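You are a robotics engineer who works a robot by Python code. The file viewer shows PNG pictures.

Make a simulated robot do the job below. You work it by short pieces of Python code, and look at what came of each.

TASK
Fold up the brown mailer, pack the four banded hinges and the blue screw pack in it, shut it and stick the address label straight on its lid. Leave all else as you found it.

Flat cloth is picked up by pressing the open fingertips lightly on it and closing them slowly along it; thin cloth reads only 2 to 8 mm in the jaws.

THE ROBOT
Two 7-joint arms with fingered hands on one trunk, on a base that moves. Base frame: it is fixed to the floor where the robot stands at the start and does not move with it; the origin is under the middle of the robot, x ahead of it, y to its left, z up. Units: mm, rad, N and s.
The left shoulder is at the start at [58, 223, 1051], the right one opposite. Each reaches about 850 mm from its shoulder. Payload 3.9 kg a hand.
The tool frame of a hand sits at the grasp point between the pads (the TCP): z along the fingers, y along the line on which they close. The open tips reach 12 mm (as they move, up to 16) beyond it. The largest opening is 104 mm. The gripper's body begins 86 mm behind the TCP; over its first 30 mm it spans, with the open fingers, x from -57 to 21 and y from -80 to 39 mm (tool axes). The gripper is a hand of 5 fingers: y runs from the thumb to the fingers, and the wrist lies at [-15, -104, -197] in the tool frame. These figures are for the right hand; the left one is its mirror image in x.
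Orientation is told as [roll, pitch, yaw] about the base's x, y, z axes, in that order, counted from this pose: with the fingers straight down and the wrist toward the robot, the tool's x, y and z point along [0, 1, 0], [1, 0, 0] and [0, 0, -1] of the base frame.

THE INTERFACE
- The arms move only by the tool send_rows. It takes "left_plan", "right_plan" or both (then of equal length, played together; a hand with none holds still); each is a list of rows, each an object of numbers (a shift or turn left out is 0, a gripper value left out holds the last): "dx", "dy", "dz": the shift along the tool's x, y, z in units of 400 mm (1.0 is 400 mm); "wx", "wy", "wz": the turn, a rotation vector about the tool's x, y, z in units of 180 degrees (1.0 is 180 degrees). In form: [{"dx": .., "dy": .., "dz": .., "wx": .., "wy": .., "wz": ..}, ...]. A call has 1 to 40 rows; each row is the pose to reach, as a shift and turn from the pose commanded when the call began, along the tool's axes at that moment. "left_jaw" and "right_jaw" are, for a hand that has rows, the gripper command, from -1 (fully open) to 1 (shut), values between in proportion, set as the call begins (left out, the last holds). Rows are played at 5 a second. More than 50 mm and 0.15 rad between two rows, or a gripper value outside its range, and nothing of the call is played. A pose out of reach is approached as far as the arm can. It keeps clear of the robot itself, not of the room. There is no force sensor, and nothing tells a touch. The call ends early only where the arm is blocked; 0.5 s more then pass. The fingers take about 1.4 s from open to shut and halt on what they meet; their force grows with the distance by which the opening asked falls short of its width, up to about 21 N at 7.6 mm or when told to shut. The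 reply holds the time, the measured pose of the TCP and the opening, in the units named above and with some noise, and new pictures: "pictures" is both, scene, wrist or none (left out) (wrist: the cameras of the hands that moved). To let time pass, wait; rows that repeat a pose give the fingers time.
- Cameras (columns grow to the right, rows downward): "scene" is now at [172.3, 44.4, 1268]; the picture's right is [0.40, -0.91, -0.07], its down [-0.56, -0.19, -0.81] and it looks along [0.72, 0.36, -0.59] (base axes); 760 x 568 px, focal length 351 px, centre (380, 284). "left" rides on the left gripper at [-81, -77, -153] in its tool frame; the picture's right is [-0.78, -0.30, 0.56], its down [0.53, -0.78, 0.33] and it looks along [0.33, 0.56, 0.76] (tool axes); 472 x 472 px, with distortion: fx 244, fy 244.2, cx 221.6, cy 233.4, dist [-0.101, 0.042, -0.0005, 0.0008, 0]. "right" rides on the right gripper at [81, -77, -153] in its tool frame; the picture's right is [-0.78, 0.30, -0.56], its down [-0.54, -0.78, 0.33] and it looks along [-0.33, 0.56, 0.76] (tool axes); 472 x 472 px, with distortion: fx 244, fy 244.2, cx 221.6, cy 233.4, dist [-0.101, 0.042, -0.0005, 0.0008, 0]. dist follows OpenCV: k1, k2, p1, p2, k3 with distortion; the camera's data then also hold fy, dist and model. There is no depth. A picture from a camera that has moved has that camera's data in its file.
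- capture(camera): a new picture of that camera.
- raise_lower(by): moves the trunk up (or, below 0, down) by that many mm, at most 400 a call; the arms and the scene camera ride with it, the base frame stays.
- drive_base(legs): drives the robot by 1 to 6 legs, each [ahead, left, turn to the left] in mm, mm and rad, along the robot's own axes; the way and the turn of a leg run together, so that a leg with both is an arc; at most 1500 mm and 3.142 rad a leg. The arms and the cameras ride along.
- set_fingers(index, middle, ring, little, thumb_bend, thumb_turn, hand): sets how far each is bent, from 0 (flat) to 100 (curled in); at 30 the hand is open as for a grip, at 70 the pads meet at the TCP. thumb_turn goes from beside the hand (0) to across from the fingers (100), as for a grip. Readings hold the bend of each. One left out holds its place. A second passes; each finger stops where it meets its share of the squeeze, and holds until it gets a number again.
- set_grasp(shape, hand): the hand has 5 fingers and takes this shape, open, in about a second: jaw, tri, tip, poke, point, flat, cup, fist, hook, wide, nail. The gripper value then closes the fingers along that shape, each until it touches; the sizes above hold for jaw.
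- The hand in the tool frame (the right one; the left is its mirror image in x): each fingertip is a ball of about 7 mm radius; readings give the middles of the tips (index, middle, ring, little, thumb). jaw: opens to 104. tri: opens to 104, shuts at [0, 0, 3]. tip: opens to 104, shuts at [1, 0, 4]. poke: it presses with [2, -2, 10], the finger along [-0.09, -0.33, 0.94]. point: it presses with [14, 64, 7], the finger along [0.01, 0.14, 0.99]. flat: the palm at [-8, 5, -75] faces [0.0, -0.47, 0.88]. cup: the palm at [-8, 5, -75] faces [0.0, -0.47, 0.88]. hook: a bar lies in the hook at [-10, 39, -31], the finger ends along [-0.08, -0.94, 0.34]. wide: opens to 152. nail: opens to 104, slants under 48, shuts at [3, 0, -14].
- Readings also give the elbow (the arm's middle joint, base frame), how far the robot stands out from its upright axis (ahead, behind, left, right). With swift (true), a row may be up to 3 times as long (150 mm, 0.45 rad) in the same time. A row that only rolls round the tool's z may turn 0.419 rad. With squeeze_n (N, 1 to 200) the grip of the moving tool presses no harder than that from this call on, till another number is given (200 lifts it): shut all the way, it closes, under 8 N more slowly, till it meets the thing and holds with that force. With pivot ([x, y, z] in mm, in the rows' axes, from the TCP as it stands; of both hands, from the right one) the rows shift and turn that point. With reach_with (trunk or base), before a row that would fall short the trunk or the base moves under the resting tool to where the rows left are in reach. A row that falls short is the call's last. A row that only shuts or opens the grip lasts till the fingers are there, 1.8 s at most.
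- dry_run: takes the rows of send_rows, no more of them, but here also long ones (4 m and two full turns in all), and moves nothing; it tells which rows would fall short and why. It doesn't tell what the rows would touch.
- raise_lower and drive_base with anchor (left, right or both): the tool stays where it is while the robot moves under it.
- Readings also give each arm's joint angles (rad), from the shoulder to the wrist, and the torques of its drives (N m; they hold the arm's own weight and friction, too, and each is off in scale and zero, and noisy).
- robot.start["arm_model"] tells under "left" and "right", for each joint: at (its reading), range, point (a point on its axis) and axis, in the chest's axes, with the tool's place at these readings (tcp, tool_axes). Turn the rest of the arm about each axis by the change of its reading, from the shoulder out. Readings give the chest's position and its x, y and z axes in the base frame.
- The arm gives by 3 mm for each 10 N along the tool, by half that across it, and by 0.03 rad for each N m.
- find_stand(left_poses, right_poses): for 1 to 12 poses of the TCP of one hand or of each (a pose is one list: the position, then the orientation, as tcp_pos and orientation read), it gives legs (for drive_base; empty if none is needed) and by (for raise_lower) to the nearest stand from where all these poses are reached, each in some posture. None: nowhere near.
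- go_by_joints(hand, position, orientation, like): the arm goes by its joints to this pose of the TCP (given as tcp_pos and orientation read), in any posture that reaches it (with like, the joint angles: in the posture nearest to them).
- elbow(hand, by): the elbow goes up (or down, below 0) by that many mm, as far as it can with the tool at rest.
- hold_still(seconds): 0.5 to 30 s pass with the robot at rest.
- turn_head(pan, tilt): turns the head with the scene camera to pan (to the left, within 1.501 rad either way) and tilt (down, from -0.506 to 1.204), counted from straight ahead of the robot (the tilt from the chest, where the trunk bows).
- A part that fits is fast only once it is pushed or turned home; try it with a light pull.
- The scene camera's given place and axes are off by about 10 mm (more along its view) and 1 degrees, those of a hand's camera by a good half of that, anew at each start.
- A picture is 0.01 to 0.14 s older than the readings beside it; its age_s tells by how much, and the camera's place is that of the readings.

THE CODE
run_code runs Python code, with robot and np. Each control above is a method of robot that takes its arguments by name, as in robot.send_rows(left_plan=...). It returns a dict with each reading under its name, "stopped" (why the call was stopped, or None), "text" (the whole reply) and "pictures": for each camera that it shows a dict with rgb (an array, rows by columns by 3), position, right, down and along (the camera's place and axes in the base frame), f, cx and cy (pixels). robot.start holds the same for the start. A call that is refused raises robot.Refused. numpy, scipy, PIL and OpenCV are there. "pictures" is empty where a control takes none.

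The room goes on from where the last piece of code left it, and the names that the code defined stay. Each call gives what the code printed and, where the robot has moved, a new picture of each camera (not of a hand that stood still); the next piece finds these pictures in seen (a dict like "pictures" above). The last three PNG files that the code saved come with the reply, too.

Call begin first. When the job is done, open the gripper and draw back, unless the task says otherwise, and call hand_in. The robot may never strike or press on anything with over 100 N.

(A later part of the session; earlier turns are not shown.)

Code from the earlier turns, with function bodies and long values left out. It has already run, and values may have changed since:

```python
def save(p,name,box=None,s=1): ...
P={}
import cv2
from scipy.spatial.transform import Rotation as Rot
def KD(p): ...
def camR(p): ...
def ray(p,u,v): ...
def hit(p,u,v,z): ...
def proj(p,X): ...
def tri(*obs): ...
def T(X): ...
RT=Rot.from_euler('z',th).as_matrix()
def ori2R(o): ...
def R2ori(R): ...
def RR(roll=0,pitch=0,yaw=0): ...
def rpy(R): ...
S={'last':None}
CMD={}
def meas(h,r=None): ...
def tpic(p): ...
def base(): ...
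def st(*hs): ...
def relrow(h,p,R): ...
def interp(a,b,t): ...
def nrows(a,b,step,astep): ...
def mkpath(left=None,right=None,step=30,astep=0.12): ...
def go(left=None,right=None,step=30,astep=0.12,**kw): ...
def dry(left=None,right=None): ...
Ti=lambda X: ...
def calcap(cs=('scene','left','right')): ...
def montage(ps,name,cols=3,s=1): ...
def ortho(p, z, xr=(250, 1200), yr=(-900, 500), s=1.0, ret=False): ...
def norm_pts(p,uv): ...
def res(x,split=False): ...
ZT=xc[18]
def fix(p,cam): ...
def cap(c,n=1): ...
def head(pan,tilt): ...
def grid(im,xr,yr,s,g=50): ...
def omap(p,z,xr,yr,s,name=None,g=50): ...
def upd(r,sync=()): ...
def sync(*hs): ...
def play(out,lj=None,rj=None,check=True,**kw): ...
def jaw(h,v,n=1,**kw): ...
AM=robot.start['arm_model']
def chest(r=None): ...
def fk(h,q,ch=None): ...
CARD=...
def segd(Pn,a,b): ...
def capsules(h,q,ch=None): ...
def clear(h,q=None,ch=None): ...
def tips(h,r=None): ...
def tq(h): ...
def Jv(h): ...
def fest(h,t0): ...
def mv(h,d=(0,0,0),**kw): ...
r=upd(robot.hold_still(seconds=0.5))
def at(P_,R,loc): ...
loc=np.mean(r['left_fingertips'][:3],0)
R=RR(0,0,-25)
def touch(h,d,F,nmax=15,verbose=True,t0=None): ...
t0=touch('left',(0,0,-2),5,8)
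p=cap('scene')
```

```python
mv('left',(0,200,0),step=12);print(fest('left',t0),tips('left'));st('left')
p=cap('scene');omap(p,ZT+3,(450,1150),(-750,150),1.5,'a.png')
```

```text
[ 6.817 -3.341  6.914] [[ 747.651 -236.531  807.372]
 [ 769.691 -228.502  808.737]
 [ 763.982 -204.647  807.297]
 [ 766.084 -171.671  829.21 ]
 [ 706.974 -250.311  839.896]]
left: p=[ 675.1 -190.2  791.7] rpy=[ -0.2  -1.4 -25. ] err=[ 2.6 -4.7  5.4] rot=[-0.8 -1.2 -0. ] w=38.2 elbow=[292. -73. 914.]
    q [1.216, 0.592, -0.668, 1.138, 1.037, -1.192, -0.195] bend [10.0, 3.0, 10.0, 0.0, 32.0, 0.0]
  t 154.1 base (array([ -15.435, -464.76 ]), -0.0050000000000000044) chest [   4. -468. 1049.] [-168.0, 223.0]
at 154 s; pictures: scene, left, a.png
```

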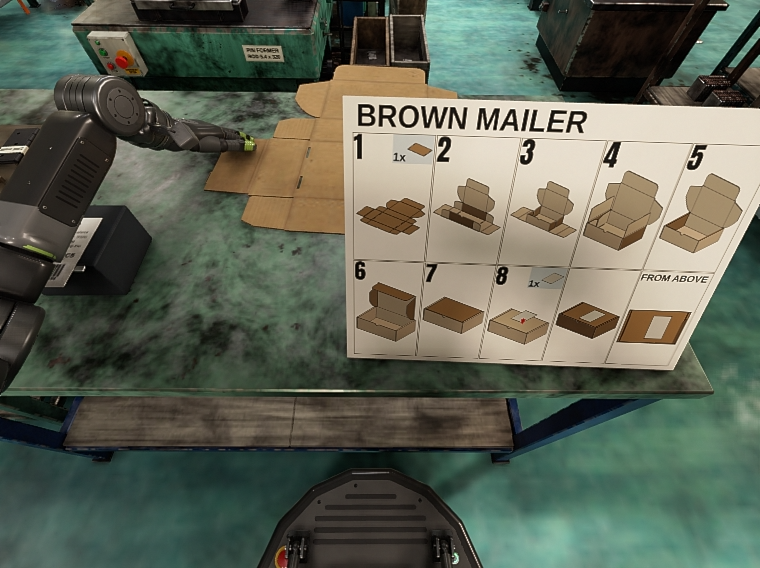

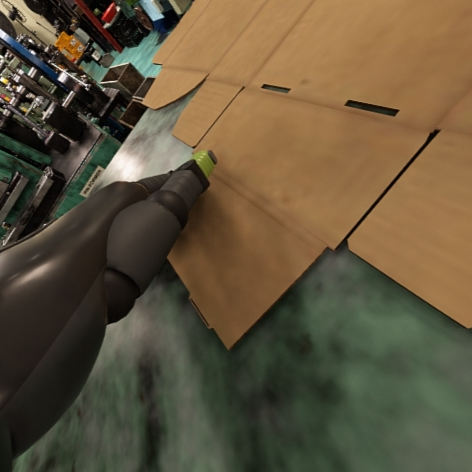

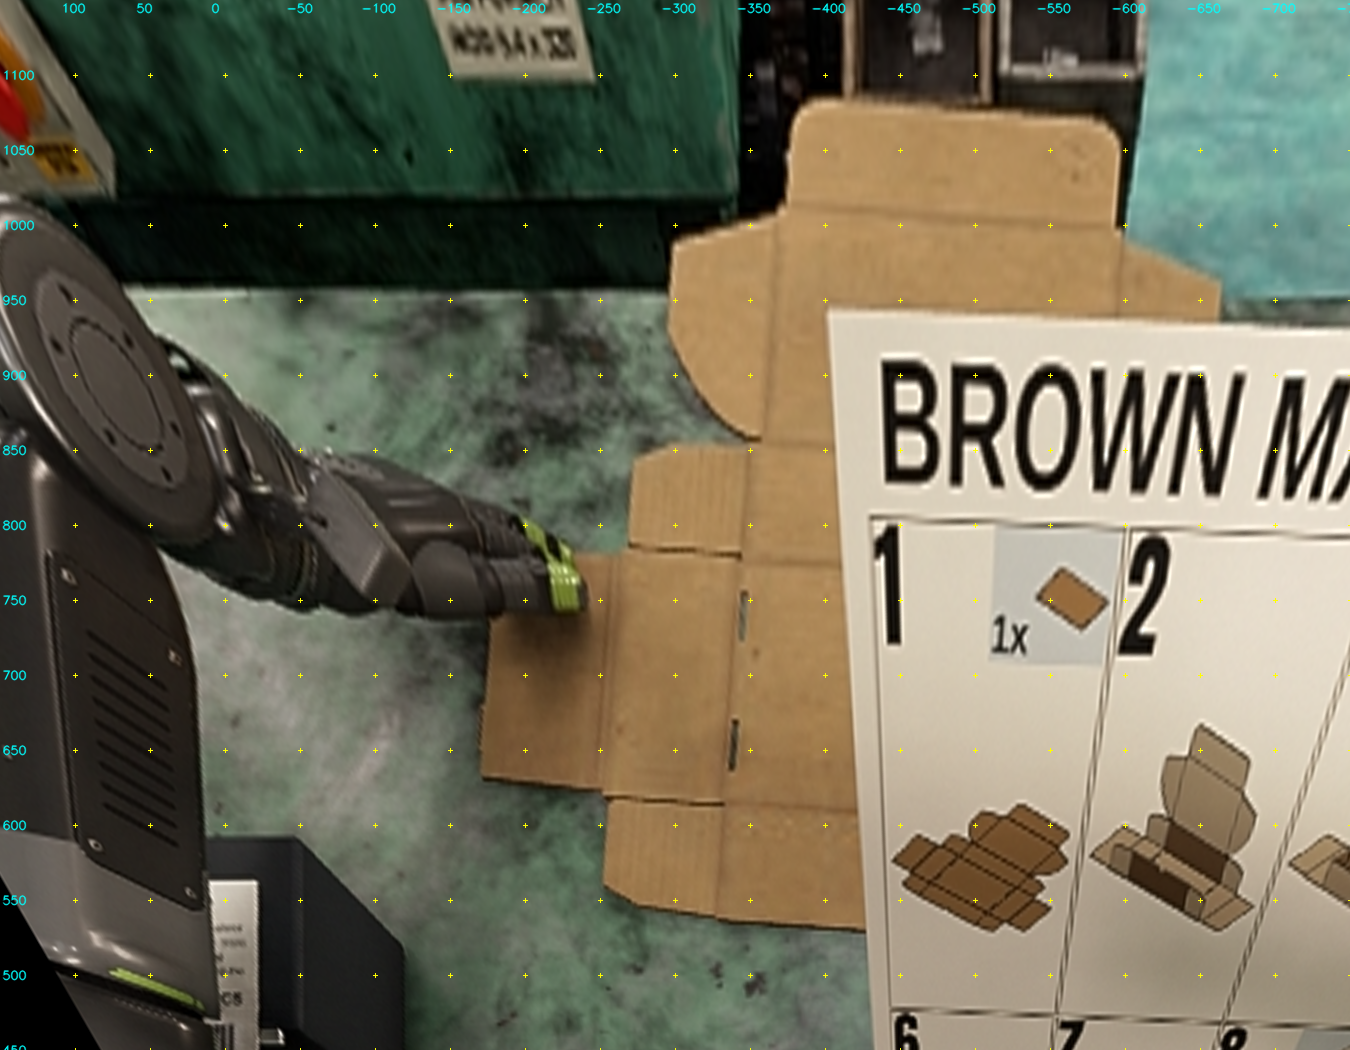

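```python
gx,gy=np.meshgrid(np.linspace(378,522,16),np.linspace(-120,2,14))
DISP=np.c_[gx.ravel(),gy.ravel(),np.full(gx.size,882.)]
gx,gy=np.meshgrid(np.linspace(280,963,40),np.linspace(-908,410,70))
TAB=np.c_[gx.ravel(),gy.ravel(),np.where((gy.ravel()>120)&(gx.ravel()>395)&(gx.ravel()<825),850,799.)]
def clear(h,q=None,ch=None):
    q=q if q is not None else S['last'][h+'_joint angles'];C=capsules(h,q,ch)
    return np.array([round(min(segd(O,a,b)-r for a,b,r in C)) for O in (CARD,DISP,TAB)])
print(clear('left'))
mv('left',(0,0,50));print(clear('left'))
upd(robot.elbow(hand='left',by=80),('left',));st('left');print(clear('left'))
upd(robot.raise_lower(by=70),('left','right'));
upd(robot.drive_base(legs=[[15,200,0.005]]),('left','right'));st();print(clear('left'),clear('right'))
p=cap('scene');omap(p,ZT+3,(350,1150),(-750,150),1.5,'a.png')
```

```text
[221 -13  38]
[214  15  82]
left: p=[ 675.  -186.4  836.6] rpy=[ -0.1  -0.1 -24.9] err=[0. 0. 0.] rot=[0. 0. 0.] w=39.2 elbow=[ 299.  -38. 1020.]
    q [1.642, 0.749, -1.403, 1.133, 1.504, -0.979, -0.068] bend [8.0, 4.0, 9.0, 0.0, 33.0, 5.0]
  t 156.5 base (array([ -15.435, -464.76 ]), -0.0050000000000000044) chest [   6. -467. 1051.] [-168.0, 223.0]
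[214  83  84]
left: p=[684.9  18.9 904.9] rpy=[ -0.3   0.1 -24.4] err=[0. 0. 0.] rot=[0. 0. 0.] w=39.2 elbow=[ 304.  119. 1035.]
    q [1.299, 0.552, -0.785, 0.96, 1.117, -1.211, -0.236] bend [8.0, 4.0, 9.0, 0.0, 33.0, 5.0]
right: p=[ 187.7 -876.2  929.3] rpy=[  0.3   0.  -29.8] err=[0. 0. 0.] rot=[0. 0. 0.] w=104.0 elbow=[ -76. -711.  905.]
    q [-0.398, 0.679, 1.421, 2.087, 1.021, -1.785, -0.035] bend [30.0, 30.0, 30.0, 30.0, 30.0, 97.0]
  t 160.0 base (array([   1.997, -269.68 ]), 0.0) chest [  -7. -266. 1124.] [-240.0, 152.0]
[408 139 127] [175 499 197]
at 160 s; pictures: scene, right, left, a.png
```

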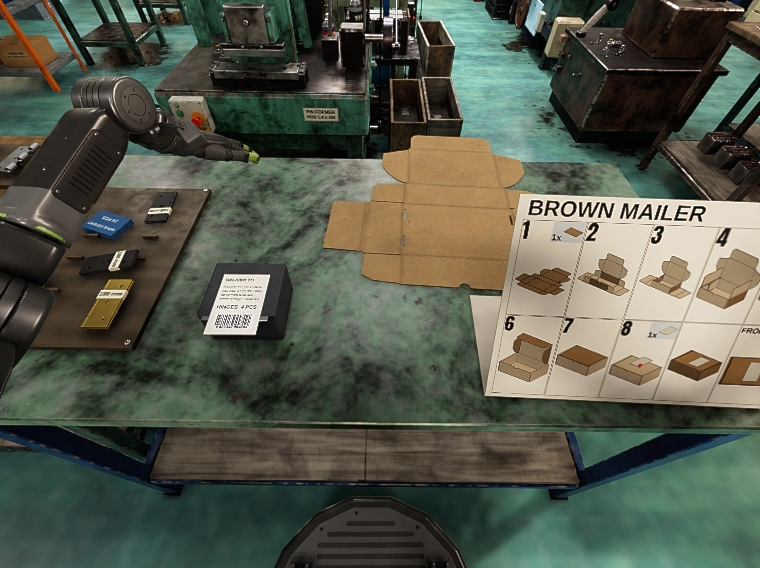

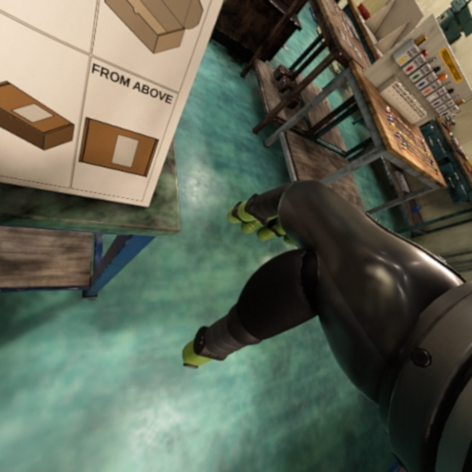

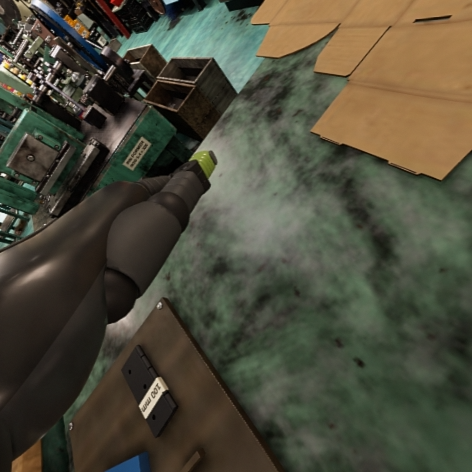

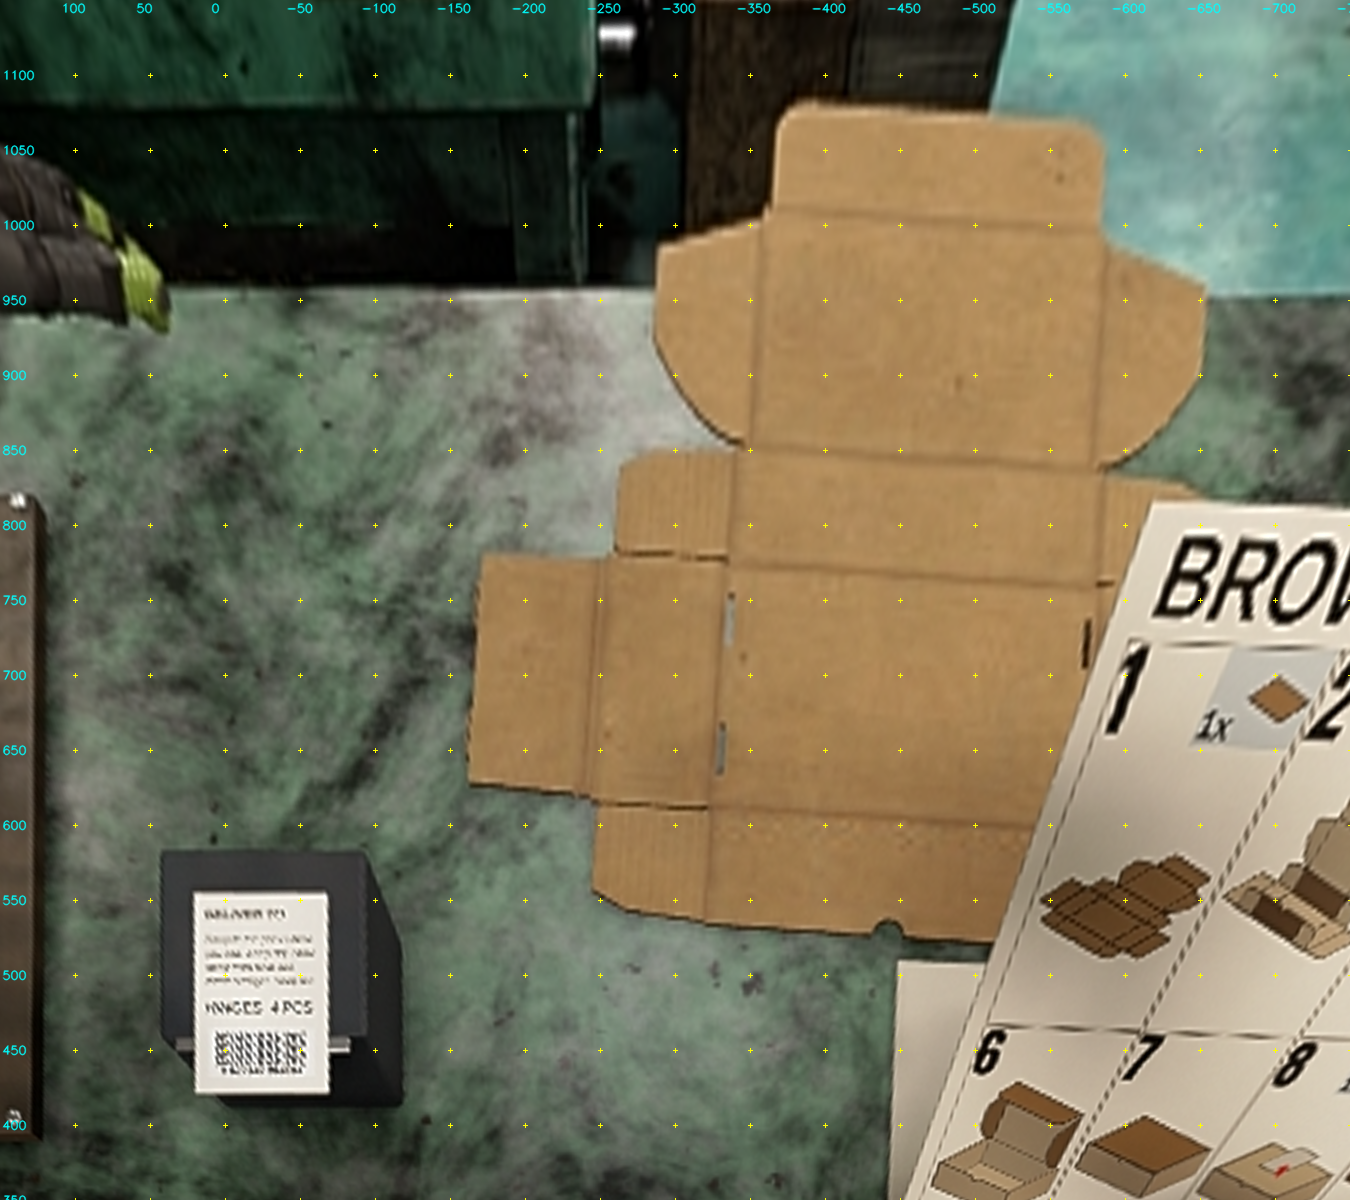

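```python
def ik(h,p,R,q,ch=None,it=8):
    q=np.array(q,float);rg=np.array(AM[h]['range']);ch=ch or chest()
    for k in range(it):
        pc,Rc,pts,ax=fk(h,q,ch);e=np.r_[(p-pc)/300,Rot.from_matrix(R@Rc.T).as_rotvec()]
        if np.linalg.norm(e)<2e-3: break
        J=np.r_[np.cross(ax,pc-pts).T/300,ax.T]
        dq=J.T@np.linalg.solve(J@J.T+1e-3*np.eye(6),e);q=np.clip(q+dq*min(1,0.3/abs(dq).max()),rg[:,0],rg[:,1])
    return q,np.linalg.norm(e)
def predict(out):
    ch=chest();res_={}
    for h in out:
        q=S['last'][h+'_joint angles'];m=np.full(3,999)
        for i,(p,R) in enumerate(out[h]):
            q,e=ik(h,p,R,q,ch)
            if i%2==0 or i==len(out[h])-1: m=np.minimum(m,clear(h,q,ch))
        res_[h]=m
    return res_
_play=play
def play(out,lj=None,rj=None,check=True,margin=12,**kw):
    if check:
        pr=predict(out)
        for h in pr:
            if pr[h].min()<margin and pr[h].min()<clear(h).min()-2: print('NOT MOVED, clearance',h,pr[h]);raise RuntimeError('clear')
    _play(out,lj,rj,check,**kw)
    for h in out:
        c=clear(h)
        if c.min()<25: print('  low clearance',h,c)
    return True
R=RR(0,0,-25)
go(left=at((760,-330,850),R,loc));go(left=at((760,-330,812),R,loc),step=8);print(clear('left'))
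t0=touch('left',(0,0,-2.5),7,8)
go(left=at(CMD['left'][0]+R@loc+[12,120,0],RR(0,0,-22),loc),step=10);print(fest('left',t0),clear('left'))
p=cap('scene');omap(p,ZT+3,(350,1150),(-750,150),1.2,'a.png')
```

```text
[129  52  46]
  [ 672.522 -300.537  795.833] [811.2 812.7 812.2 833.5 844.3] [-0.  -0.2  0.2]
  [ 672.522 -300.537  793.333] [809.7 810.8 810.2 831.5 842.4] [ 0.5 -0.1 -0.4]
  [ 672.522 -300.537  790.833] [809.4 809.  809.7 831.2 841.8] [0.8 0.3 3.6]
  [ 672.522 -300.537  788.333] [807.5 809.5 810.1 829.2 839.7] [-0.3  0.5  5. ]
  [ 672.522 -300.537  785.833] [809.4 807.8 808.8 829.9 840.1] [ 3.8 -0.9  6.7]
  [ 672.522 -300.537  783.333] [810.6 808.8 808.2 826.9 837. ] [1.5 0.1 4.9]
  [ 672.522 -300.537  780.833] [808.8 808.1 808.5 830.2 839.9] [ 8.1 -3.  10.9]
[ 3.18  -2.132  7.546] [224  36  34]
at 172 s; pictures: scene, left, a.png
```

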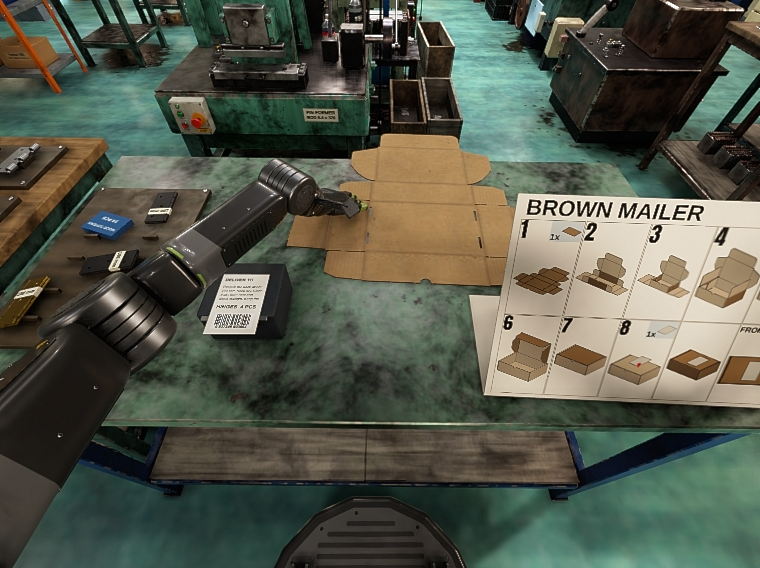

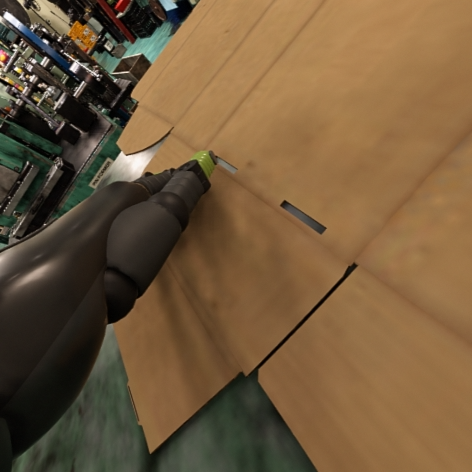

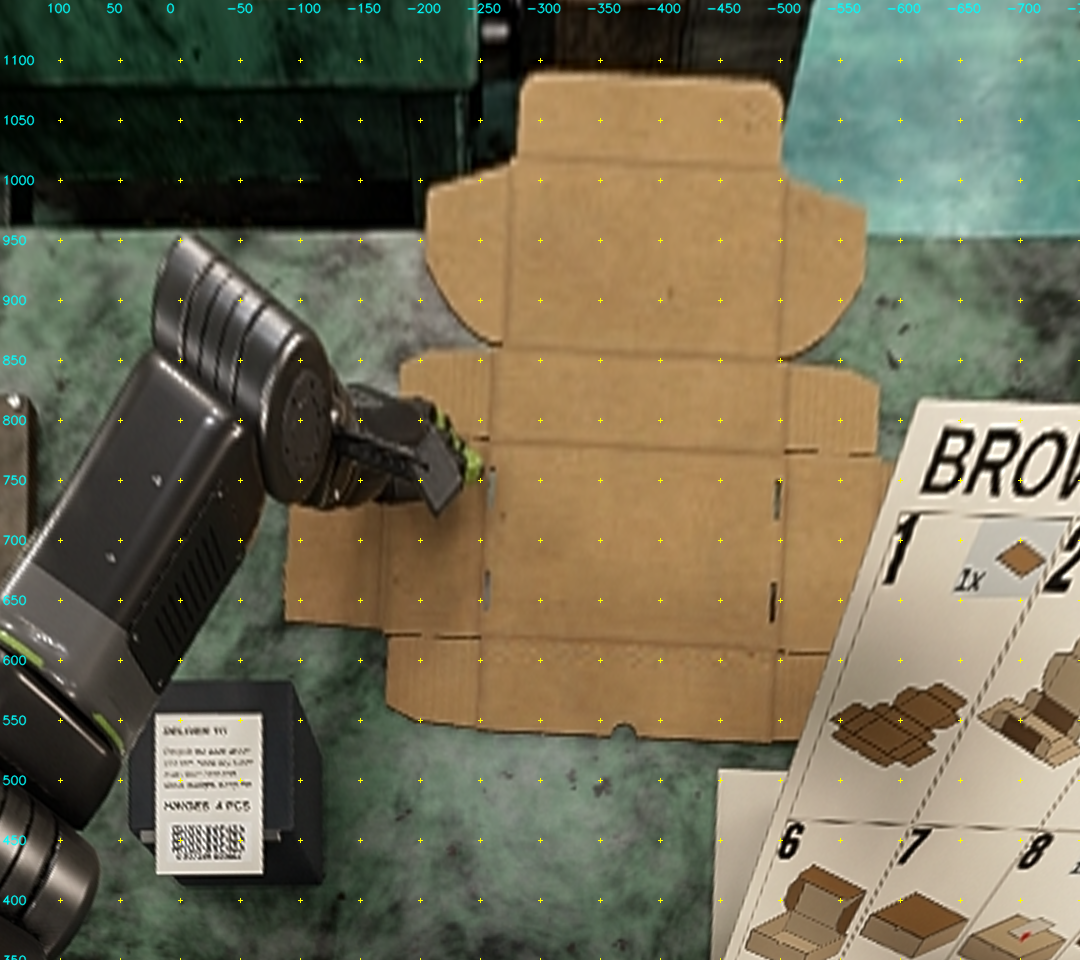

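```python
mv('left',(0,0,40));R=RR(0,0,-25)
go(left=at((755,-300,840),R,loc));go(left=at((755,-300,808),R,loc),step=8);go(left=at((755,-300,797),R,loc),step=4)
go(left=at((770,-70,797),RR(0,0,-21),loc),step=14);print(clear('left'))
mv('left',(0,0,60))
upd(robot.drive_base(legs=[[0,130,0]]),('left','right'));st();print(clear('left'),clear('right'))
p=cap('scene',3);omap(p,ZT+3,(450,1150),(-650,150),1.6,'a.png')
```

```text
[346  52  35]
left: p=[680.1  79.2 845.2] rpy=[  0.    0.1 -21.1] err=[0. 0. 0.] rot=[0. 0. 0.] w=39.5 elbow=[ 303.  233. 1010.]
    q [1.243, 0.511, -0.979, 1.058, 1.051, -1.056, 0.035] bend [8.0, 4.0, 9.0, 0.0, 33.0, 6.0]
right: p=[ 187.1 -748.3  928.9] rpy=[  0.3  -0.1 -29.7] err=[0. 0. 0.] rot=[0. 0. 0.] w=104.0 elbow=[ -76. -586.  903.]
    q [-0.398, 0.681, 1.422, 2.086, 1.023, -1.787, -0.033] bend [30.0, 30.0, 30.0, 30.0, 30.0, 97.0]
  t 184.5 base (array([  -1.601, -138.905]), 0.007000000000000006) chest [  -7. -141. 1123.] [-239.0, 153.0]
[459 105  45] [177 425 195]
at 185 s; pictures: scene, right, left, a.png
```

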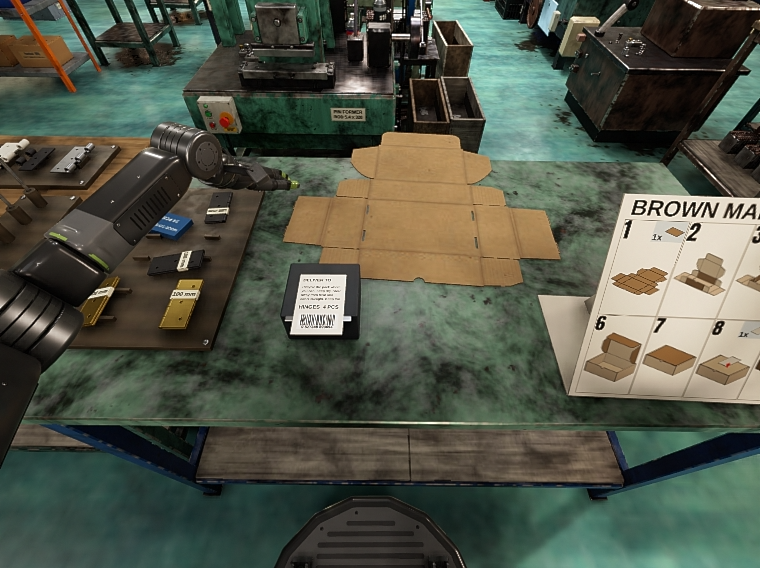

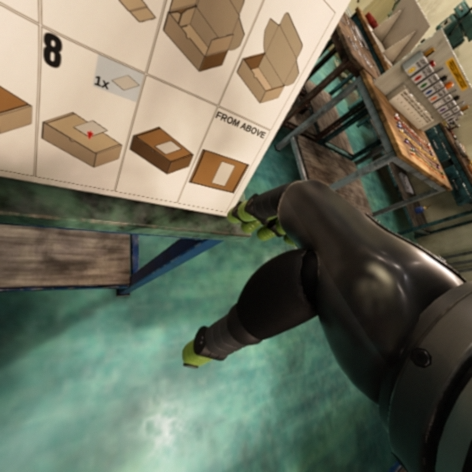

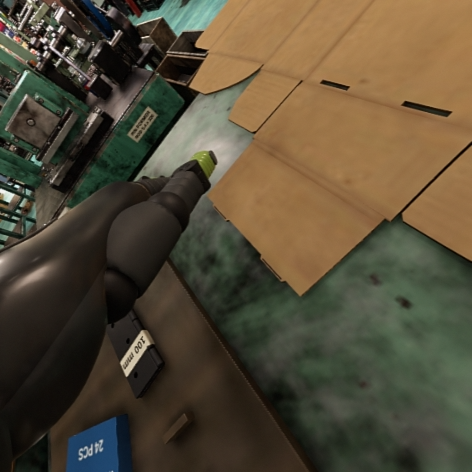

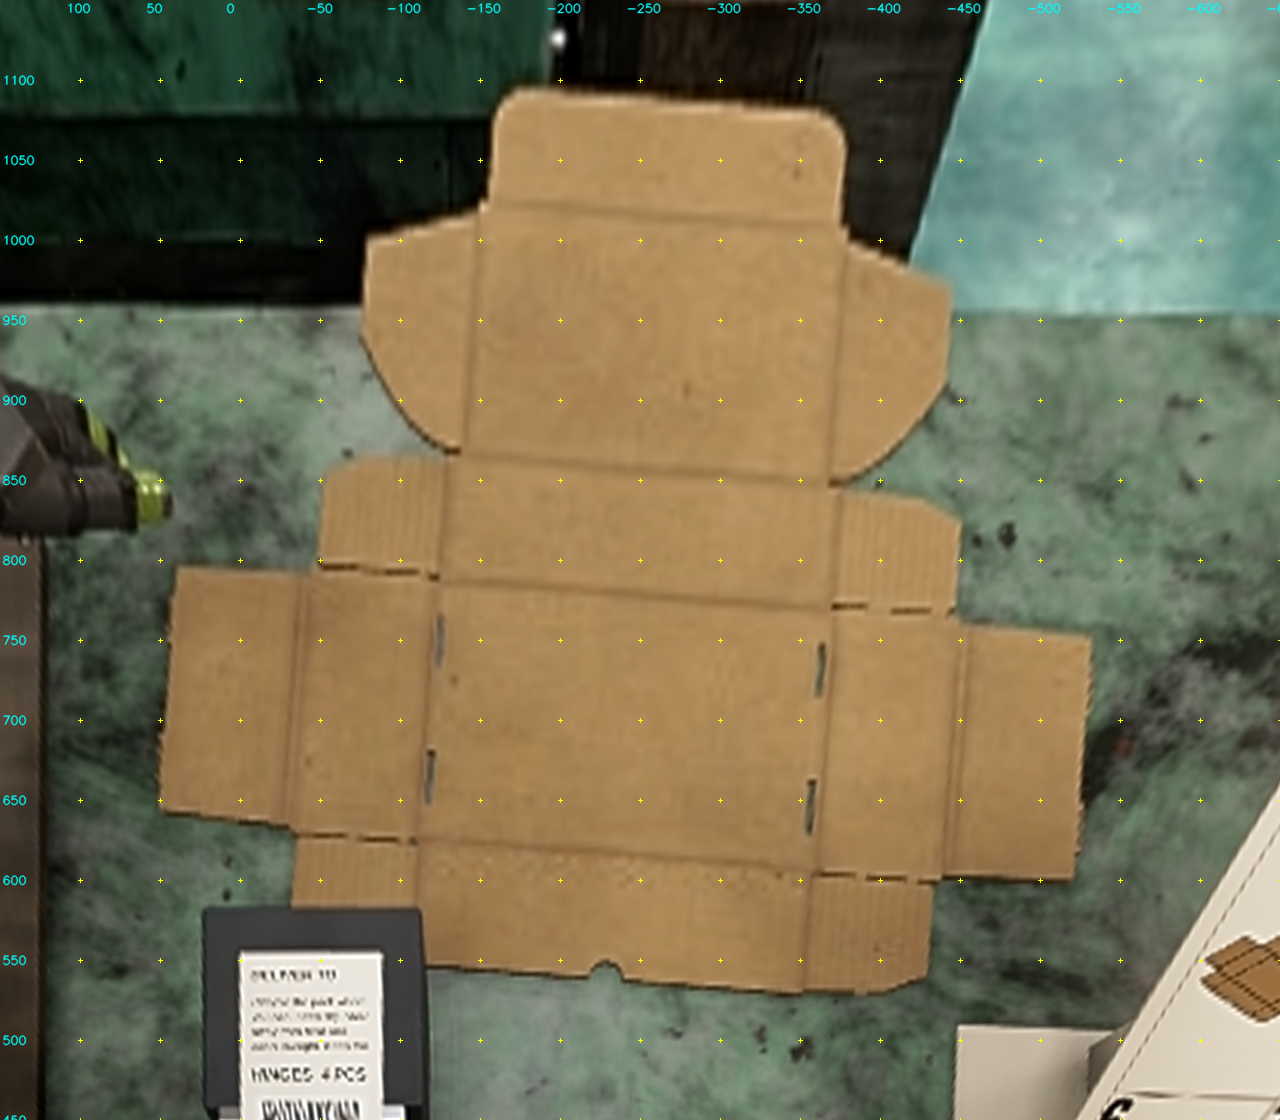

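```python
BX=dict(x=696.5,y=-241.7,a=-4.2)
ZB=ZT+2.5
def Bm(): 
    return np.array([BX['x'],BX['y'],ZT]),Rot.from_euler('z',BX['a'],degrees=True).as_matrix()
def B(x,y,z=0):
    o,R=Bm();return o+R@np.array([x,y,z],float)
def Binv(X):
    o,R=Bm();return (np.array(X,float)-o)@R
def bpic(p):
    o,R=Bm();q=dict(p);q['position']=Binv(p['position'])
    for k in('right','down','along'): q[k]=R.T@p[k]
    return q
P['flat']=p
omap(bpic(p),2.5,(-180,410),(-310,310),2.6,'a.png',g=20)
pl=cap('left',3);omap(bpic(pl),2.5,(-180,200),(60,310),4,'b.png',g=20)
```

```text
at 185 s; pictures: a.png, b.png
```

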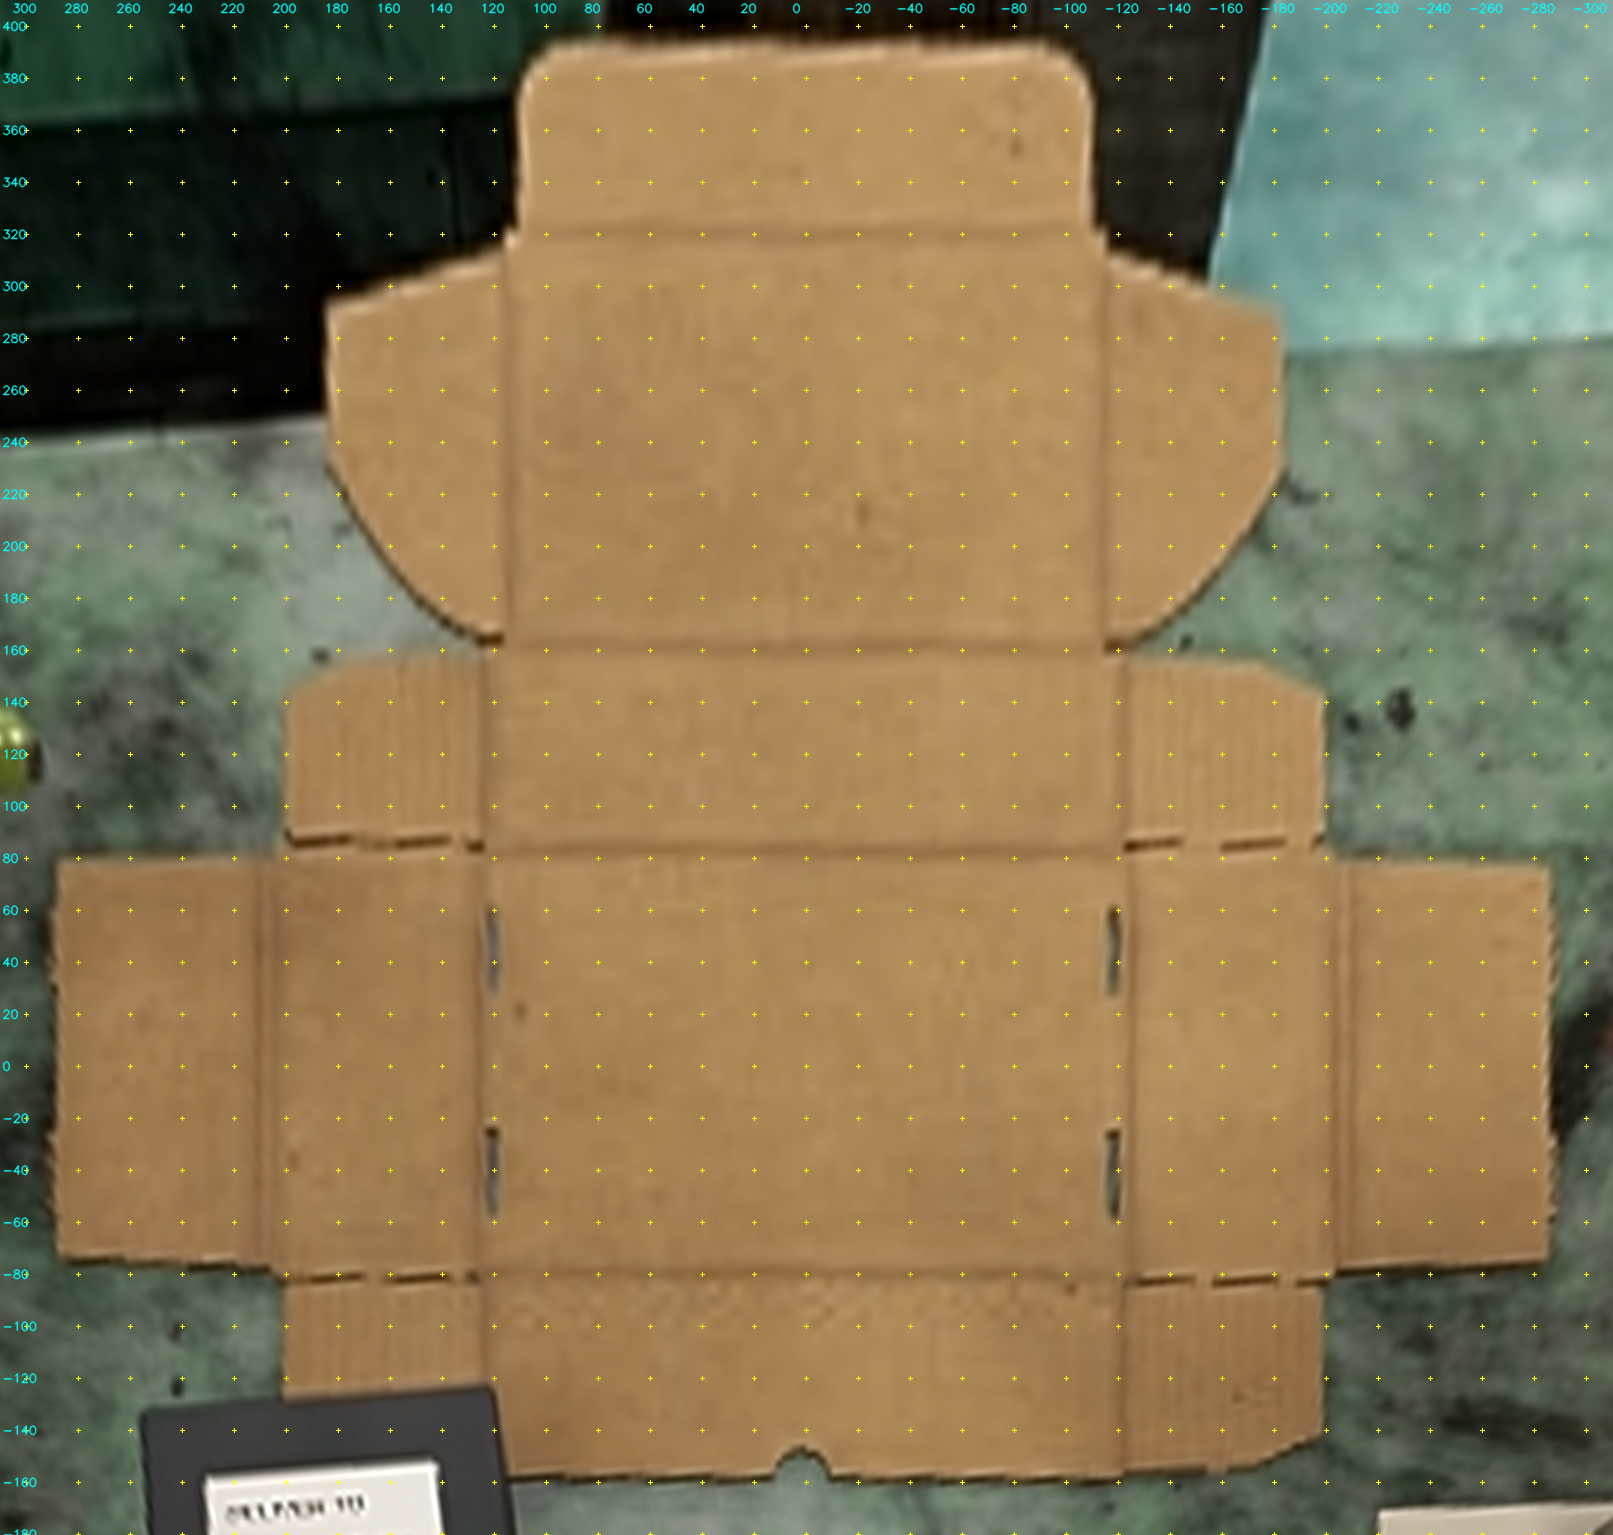

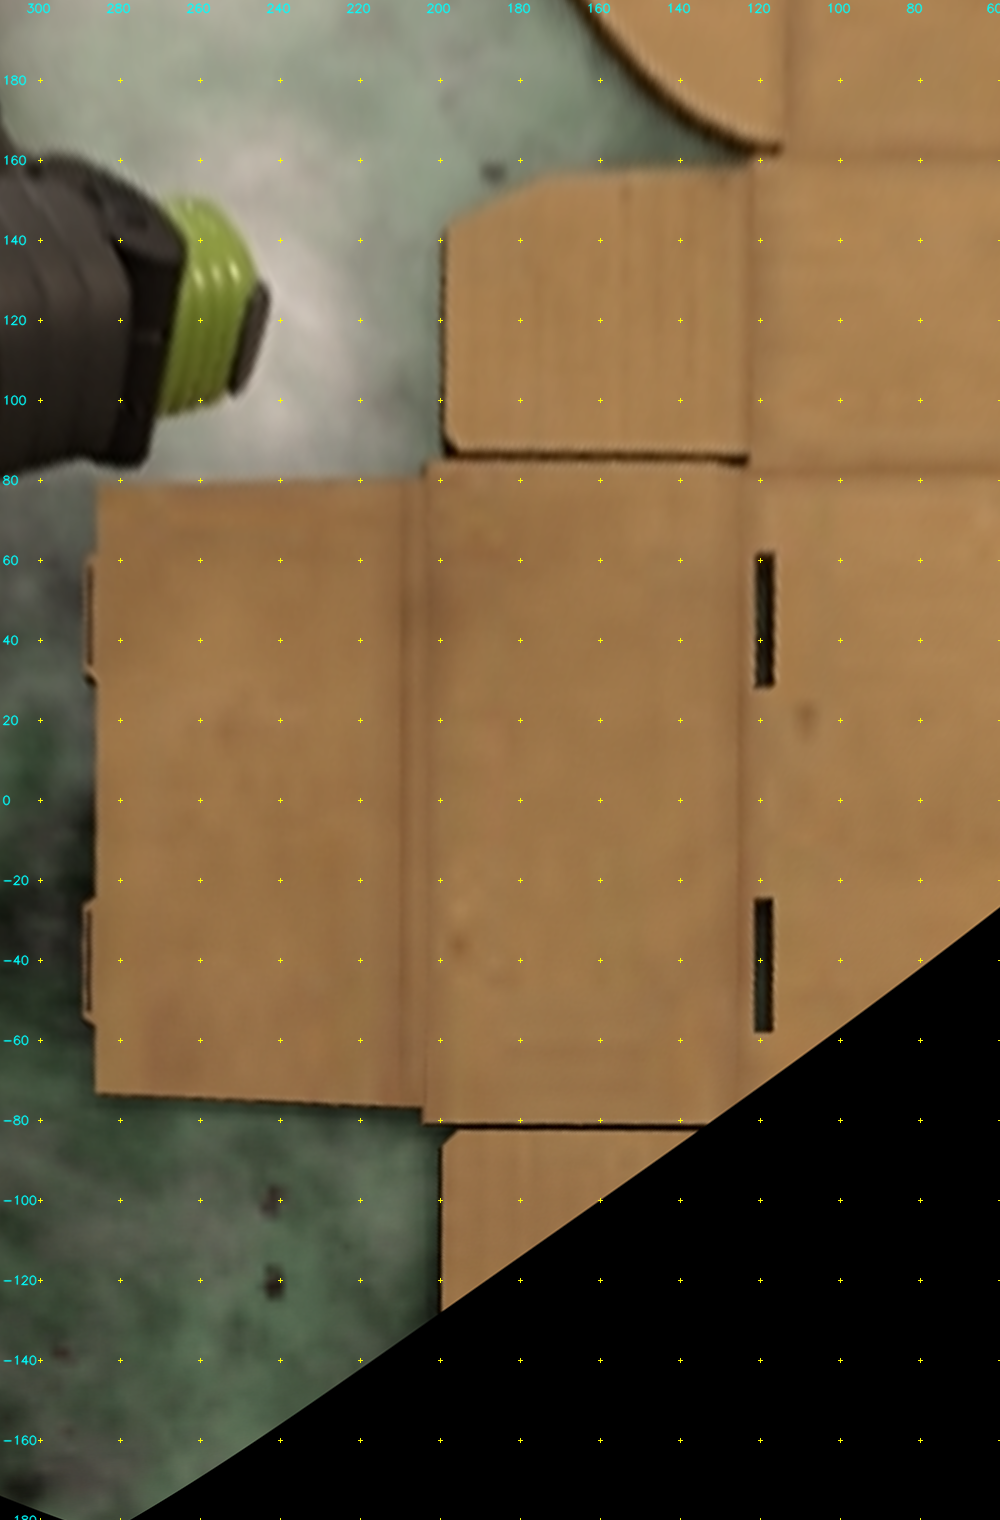

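```python
BX=dict(x=698.5,y=-241.5,a=-4.2)
ANG={}
def hinge(p,ax,deg):
    M=np.eye(4);M[:3,:3]=Rot.from_rotvec(np.array(ax,float)*np.radians(deg)).as_matrix();p=np.array(p,float);M[:3,3]=p-M[:3,:3]@p;return M
HZ=1.0
PAN={'base':(None,None,None,[(-81.5,-125),(81.5,-125),(81.5,125),(-81.5,125)]),
 'F':('base',(-81.5,0),(0,1,0),[(-81.5,-123),(-159.5,-123),(-159.5,123),(-81.5,123)]),
 'K':('base',(81.5,0),(0,-1,0),[(81.5,-123),(159.5,-123),(159.5,123),(81.5,123)]),
 'lid':('K',(159.5,0),(0,-1,0),[(159.5,-114),(318,-114),(318,114),(159.5,114)]),
 'tuck':('lid',(318,0),(0,-1,0),[(318,-110),(372,-110),(385,-104),(390,-90),(390,90),(385,104),(372,110),(318,110)])}
for s,n in((1,'L'),(-1,'R')):
    m=lambda L:[(x,y*s) for x,y in L]
    PAN['eF'+n]=('F',(0,123*s),(s,0,0),m([(-84,123),(-84,196),(-88,199.5),(-143,199.5),(-154,175),(-157,123)]))
    PAN['eK'+n]=('K',(0,123*s),(s,0,0),m([(84,123),(84,196),(88,199.5),(141,199.5),(154,175),(157,123)]))
    PAN['S'+n]=('base',(0,125*s),(s,0,0),m([(-83,125),(-83,203.5),(83,203.5),(83,125)]))
    PAN['T'+n]=('S'+n,(0,203.5*s),(s,0,0),m([(-79,203.5),(-79,209.5),(79,209.5),(79,203.5)]))
    PAN['I'+n]=('T'+n,(0,209.5*s),(s,0,0),m([(-79,209.5),(-76,286),(76,286),(79,209.5)]))
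    PAN['D'+n]=('lid',(0,114*s),(s,0,0),m([(161,114),(163,126),(178,152),(200,170),(228,184),(291,184),(312,114)]))
def xf(n,A=None):
    A=ANG if A is None else A
    par,p,ax,_=PAN[n]
    if par is None:
        M=np.eye(4);M[:3,3],M[:3,:3]=Bm();return M
    return xf(par,A)@hinge((p[0],p[1],HZ),ax,A.get(n,0))
def PP(n,x,y,z=0,A=None):
    return (xf(n,A)@np.array([x,y,HZ+z,1.]))[:3]
def overlay(p,name=None,box=None,s=2,A=None,extra=None):
    im=cv2.resize(p['rgb'],None,fx=s,fy=s,interpolation=cv2.INTER_CUBIC)
    for n in PAN:
        V=np.array([PP(n,x,y,0,A) for x,y in PAN[n][3]])
        for a,b in zip(V,np.roll(V,1,0)):
            X=a+(b-a)*np.linspace(0,1,max(2,int(np.linalg.norm(b-a)/5)))[:,None]
            c=(X-p['position'])@camR(p);X=X[(c[:,2]>20)&(np.hypot(c[:,0],c[:,1])<2*c[:,2])]
            if len(X):
                for u in proj(p,X): cv2.circle(im,tuple(int(v) for v in((u+.5)*s-.5).round()),1,(0,255,255),-1)
    if extra is not None:
        for u in proj(p,extra): cv2.circle(im,tuple(int(v) for v in((u+.5)*s-.5).round()),3,(255,0,0),1)
    if box: im=im[int(box[1]*s):int(box[3]*s),int(box[0]*s):int(box[2]*s)]
    if name: save(im,name)
    return im
# thumb geometry from the left camera (tool frame)
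pl=cap('left');pt,Rt=meas('left')
for nm,(u,v),xx in [('IP',(233.3,349),-9),('tip',(219,302),-1),('DIP',(198,230),-8),('itip',(203,256),-2)]:
    o,d=ray(pl,u,v);o=Rt.T@(o-pt);d=Rt.T@d;print(nm,o+d*(xx-o[0])/d[0])
upd(robot.set_grasp(shape='nail',hand='right'));upd(robot.set_grasp(shape='poke',hand='left'))
go(right=[((240,-720,1130),RR(0,-10,-20)),((350,-560,1150),RR(0,-20,0)),((440,-330,1130),RR(0,-20,10)),((500,-270,950),RR(0,-8,10))],step=45,rj=0.15);st();print(clear('right'))
print(S['last']['right_fingertips'],S['last']['left_fingertips'])
```

```text
IP [ -9.    -47.693 -18.142]
tip [ -1.    -14.412  -4.191]
DIP [ -8.     38.051 -14.924]
itip [-2.    20.574 -8.591]
left: p=[680.8  80.6 844.3] rpy=[ -0.1   0.1 -21.1] err=[ 0.8  1.4 -0.9] rot=[-0.1  0.  -0.1] w=0.0 elbow=[ 304.  237. 1012.]
    q [1.244, 0.517, -0.977, 1.07, 1.049, -1.061, 0.042] bend [71.0, 93.0, 95.0, 96.0, 100.0, 100.0]
right: p=[ 500.4 -268.9  951.5] rpy=[-0.1 -8.  10. ] err=[0.4 1.1 1.5] rot=[-0.1 -0.  -0. ] w=43.8 elbow=[ 261. -573. 1226.]
    q [-0.988, 2.384, 1.031, 2.126, 0.946, -0.983, 1.463] bend [63.0, 93.0, 95.0, 96.0, 40.0, 100.0]
  t 192.5 base (array([  -1.601, -138.905]), 0.007000000000000006) chest [  -4. -139. 1121.] [-239.0, 153.0]
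[107 188 195]
[[1.4, 29.4, -13.3], [-9.2, -4.3, -46.6], [-25.1, -7.2, -55.1], [-37.1, -8.6, -61.8], [1.9, -29.5, -15.2]] [[-1.5, 0.4, 3.0], [8.8, -4.5, -47.5], [24.7, -7.4, -55.5], [37.0, -8.1, -61.6], [-5.4, -3.5, -40.4]]
at 193 s; pictures: scene, right, left
```

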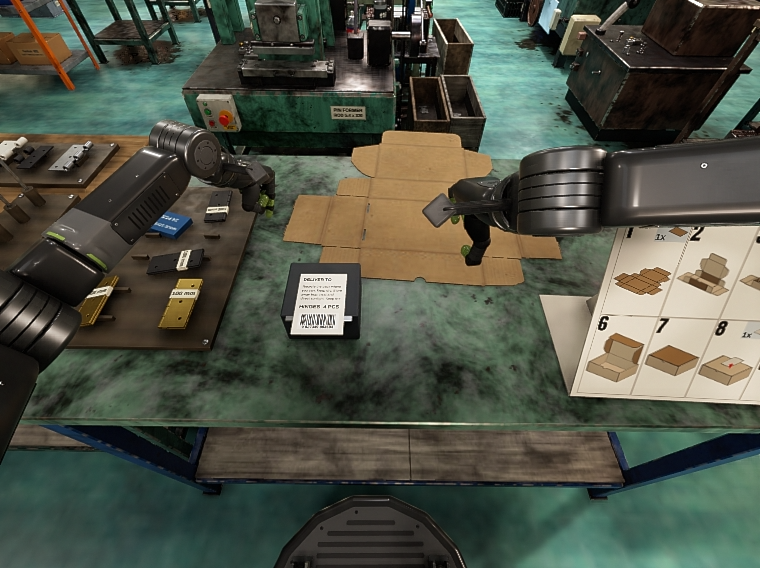

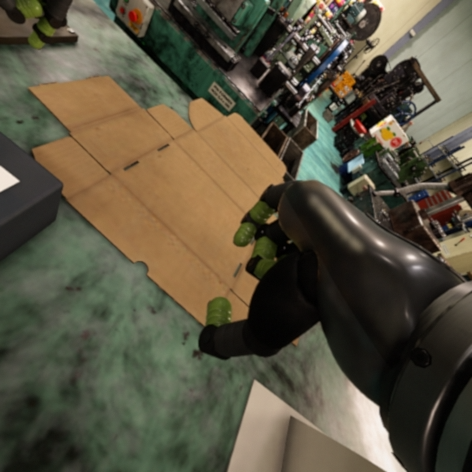

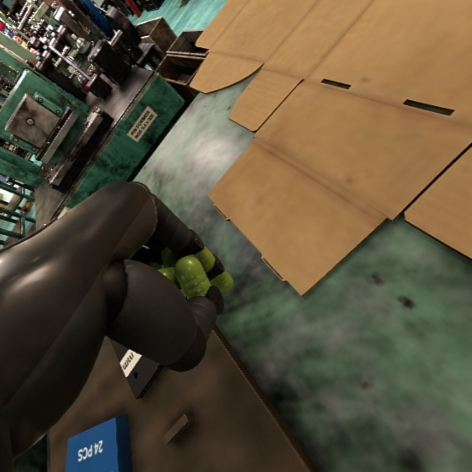

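```python
go(left=((560,100,1000),RR(0,-10,-20)),right=((480,-300,1010),RR(0,-15,10)));st()
upd(robot.drive_base(legs=[[-300,0,0]]),('left','right'));print(S['last']['stands out'],base())
def gbj(h,p,R,like=None):
    kw=dict(like=[float(v) for v in like]) if like is not None else {}
    upd(robot.go_by_joints(hand=h,position=[float(v) for v in RT@np.array(p,float)],orientation=[float(v) for v in R2ori(R)],**kw),(h,))
p,R=CMD['right']
q,e=ik('right',p,R,[1.5,0.6,-1.2,2.1,0.8,-1.4,0.9],it=50);print(q,e,fk('right',q)[2][3])
q0=np.array(S['last']['right_joint angles'])
for t in np.linspace(0,1,7): print(fk('right',q0+(q-q0)*t)[0].round(),clear('right',q0+(q-q0)*t))
```

```text
left: p=[562.1 101.7 999.2] rpy=[ -0.3 -10.  -20.1] err=[ 2.1  1.7 -0.8] rot=[-0.3  0.1 -0.1] w=0.0 elbow=[ 226.  342. 1048.]
    q [1.243, 0.929, -0.824, 1.831, 1.107, -1.257, 0.398] bend [71.0, 93.0, 95.0, 96.0, 100.0, 100.0]
right: p=[ 478.9 -300.3 1009.7] rpy=[  0.2 -15.1   9.8] err=[-1.1 -0.3 -0.3] rot=[ 0.2 -0.  -0.1] w=43.8 elbow=[ 209. -609. 1247.]
    q [-0.798, 2.229, 0.984, 2.272, 0.932, -0.986, 1.45] bend [63.0, 93.0, 95.0, 96.0, 40.0, 100.0]
  t 195.2 base (array([  -1.601, -138.905]), 0.007000000000000006) chest [  -5. -138. 1123.] [-239.0, 153.0]
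[602.0, 401.0, 556.0, 546.0] (array([-307.229, -139.135]), 0.0050000000000000044)
[ 1.426  0.937 -1.095  2.262  0.844 -1.441  1.061] 1.0852125138610485e-05 [ -73.17  -616.413 1081.17 ]
[ 167. -304. 1013.] [278 333 282]
[ 172. -444. 1044.] [274 434 312]
[ 149. -528. 1040.] [291 487 319]
[ 138. -539. 1010.] [284 494 296]
[ 150. -485.  986.] [259 460 266]
[ 166. -394.  990.] [245 384 259]
[ 168. -303. 1013.] [277 331 281]
at 197 s; pictures: scene, right, left
```

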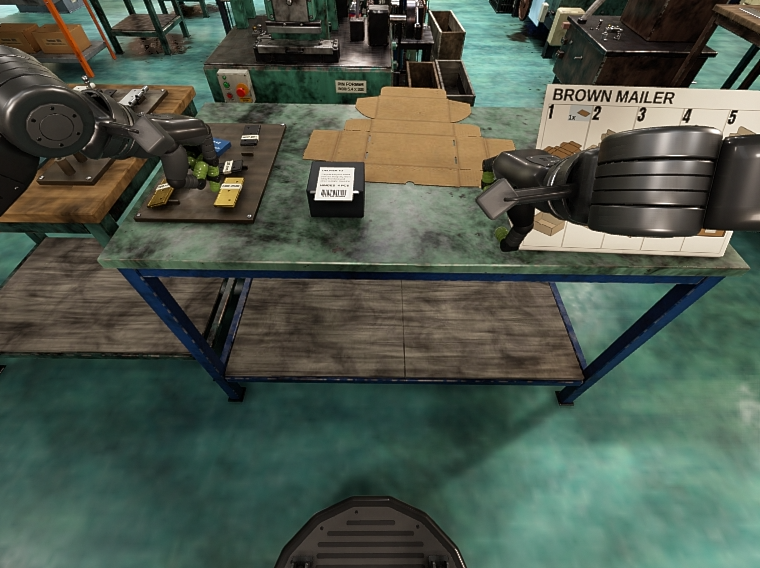

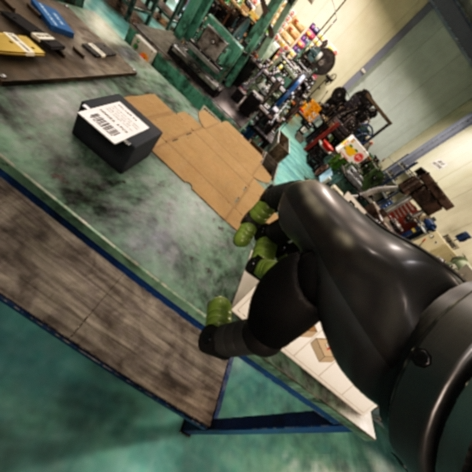

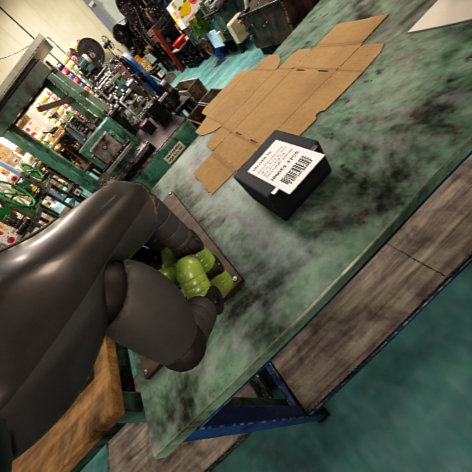

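```python
gbj('right',p,R,q);st('right')
upd(robot.drive_base(legs=[[290,-20,-0.005]]),('left','right'));st();print(clear('left'),clear('right'))
dry(left=at(B(15,70,2),RR(0,0,-70),(-1.5,-1,10)))
dry(right=[(B(-140,-40,-5),RR(0,-5,-4)),(B(-20,-40,40),RR(0,-5,-4))])
```

```text
right: p=[ 168.9 -301.9 1013.3] rpy=[  0.3 -15.4   9.5] err=[0. 0. 0.] rot=[0. 0. 0.] w=43.8 elbow=[ -70. -616. 1073.]
    q [1.401, 0.937, -1.049, 2.283, 0.846, -1.468, 1.056] bend [63.0, 93.0, 95.0, 96.0, 40.0, 100.0]
  t 202.1 base (array([-306.946, -139.124]), 0.0050000000000000044) chest [-313. -140. 1121.] [-238.0, 153.0]
left: p=[541.6  82.8 999.7] rpy=[ -0.3 -10.1 -19.9] err=[0. 0. 0.] rot=[0. 0. 0.] w=0.0 elbow=[ 207.  318. 1047.]
    q [1.253, 0.934, -0.833, 1.833, 1.112, -1.255, 0.401] bend [71.0, 93.0, 95.0, 96.0, 100.0, 100.0]
right: p=[ 458.7 -320.7 1012.7] rpy=[  0.3 -15.4   9.7] err=[0. 0. 0.] rot=[0. 0. 0.] w=43.8 elbow=[ 223. -632. 1075.]
    q [1.401, 0.937, -1.049, 2.283, 0.846, -1.466, 1.056] bend [63.0, 93.0, 95.0, 96.0, 40.0, 100.0]
  t 204.9 base (array([ -25.81 , -158.471]), 0.006000000000000005) chest [ -23. -158. 1121.] [-237.0, 155.0]
[468 185 194] [ 71 266 221]
left hand would fall short: row 1 (row 1: joint 4 at its end (1 is at the shoulder); short by 78.0 mm and 0.175 rad; the last pose is in reach with the trunk moved by -200.0 mm; with reach_with the robot looks for a place from which the rows are in reach)
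left fingertips at the last pose, as now bent (base frame): [[646.0, 360.0, 808.0], [648.0, 371.0, 858.0], [652.0, 387.0, 866.0], [657.0, 398.0, 873.0], [642.0, 358.0, 852.0]]
every row is in reach
right fingertips at the last pose, as now bent (base frame): [[706.0, 271.0, 855.0], [684.0, 241.0, 885.0], [691.0, 226.0, 893.0], [697.0, 215.0, 900.0], [660.0, 234.0, 851.0]]
at 205 s; pictures: scene, right, left
```

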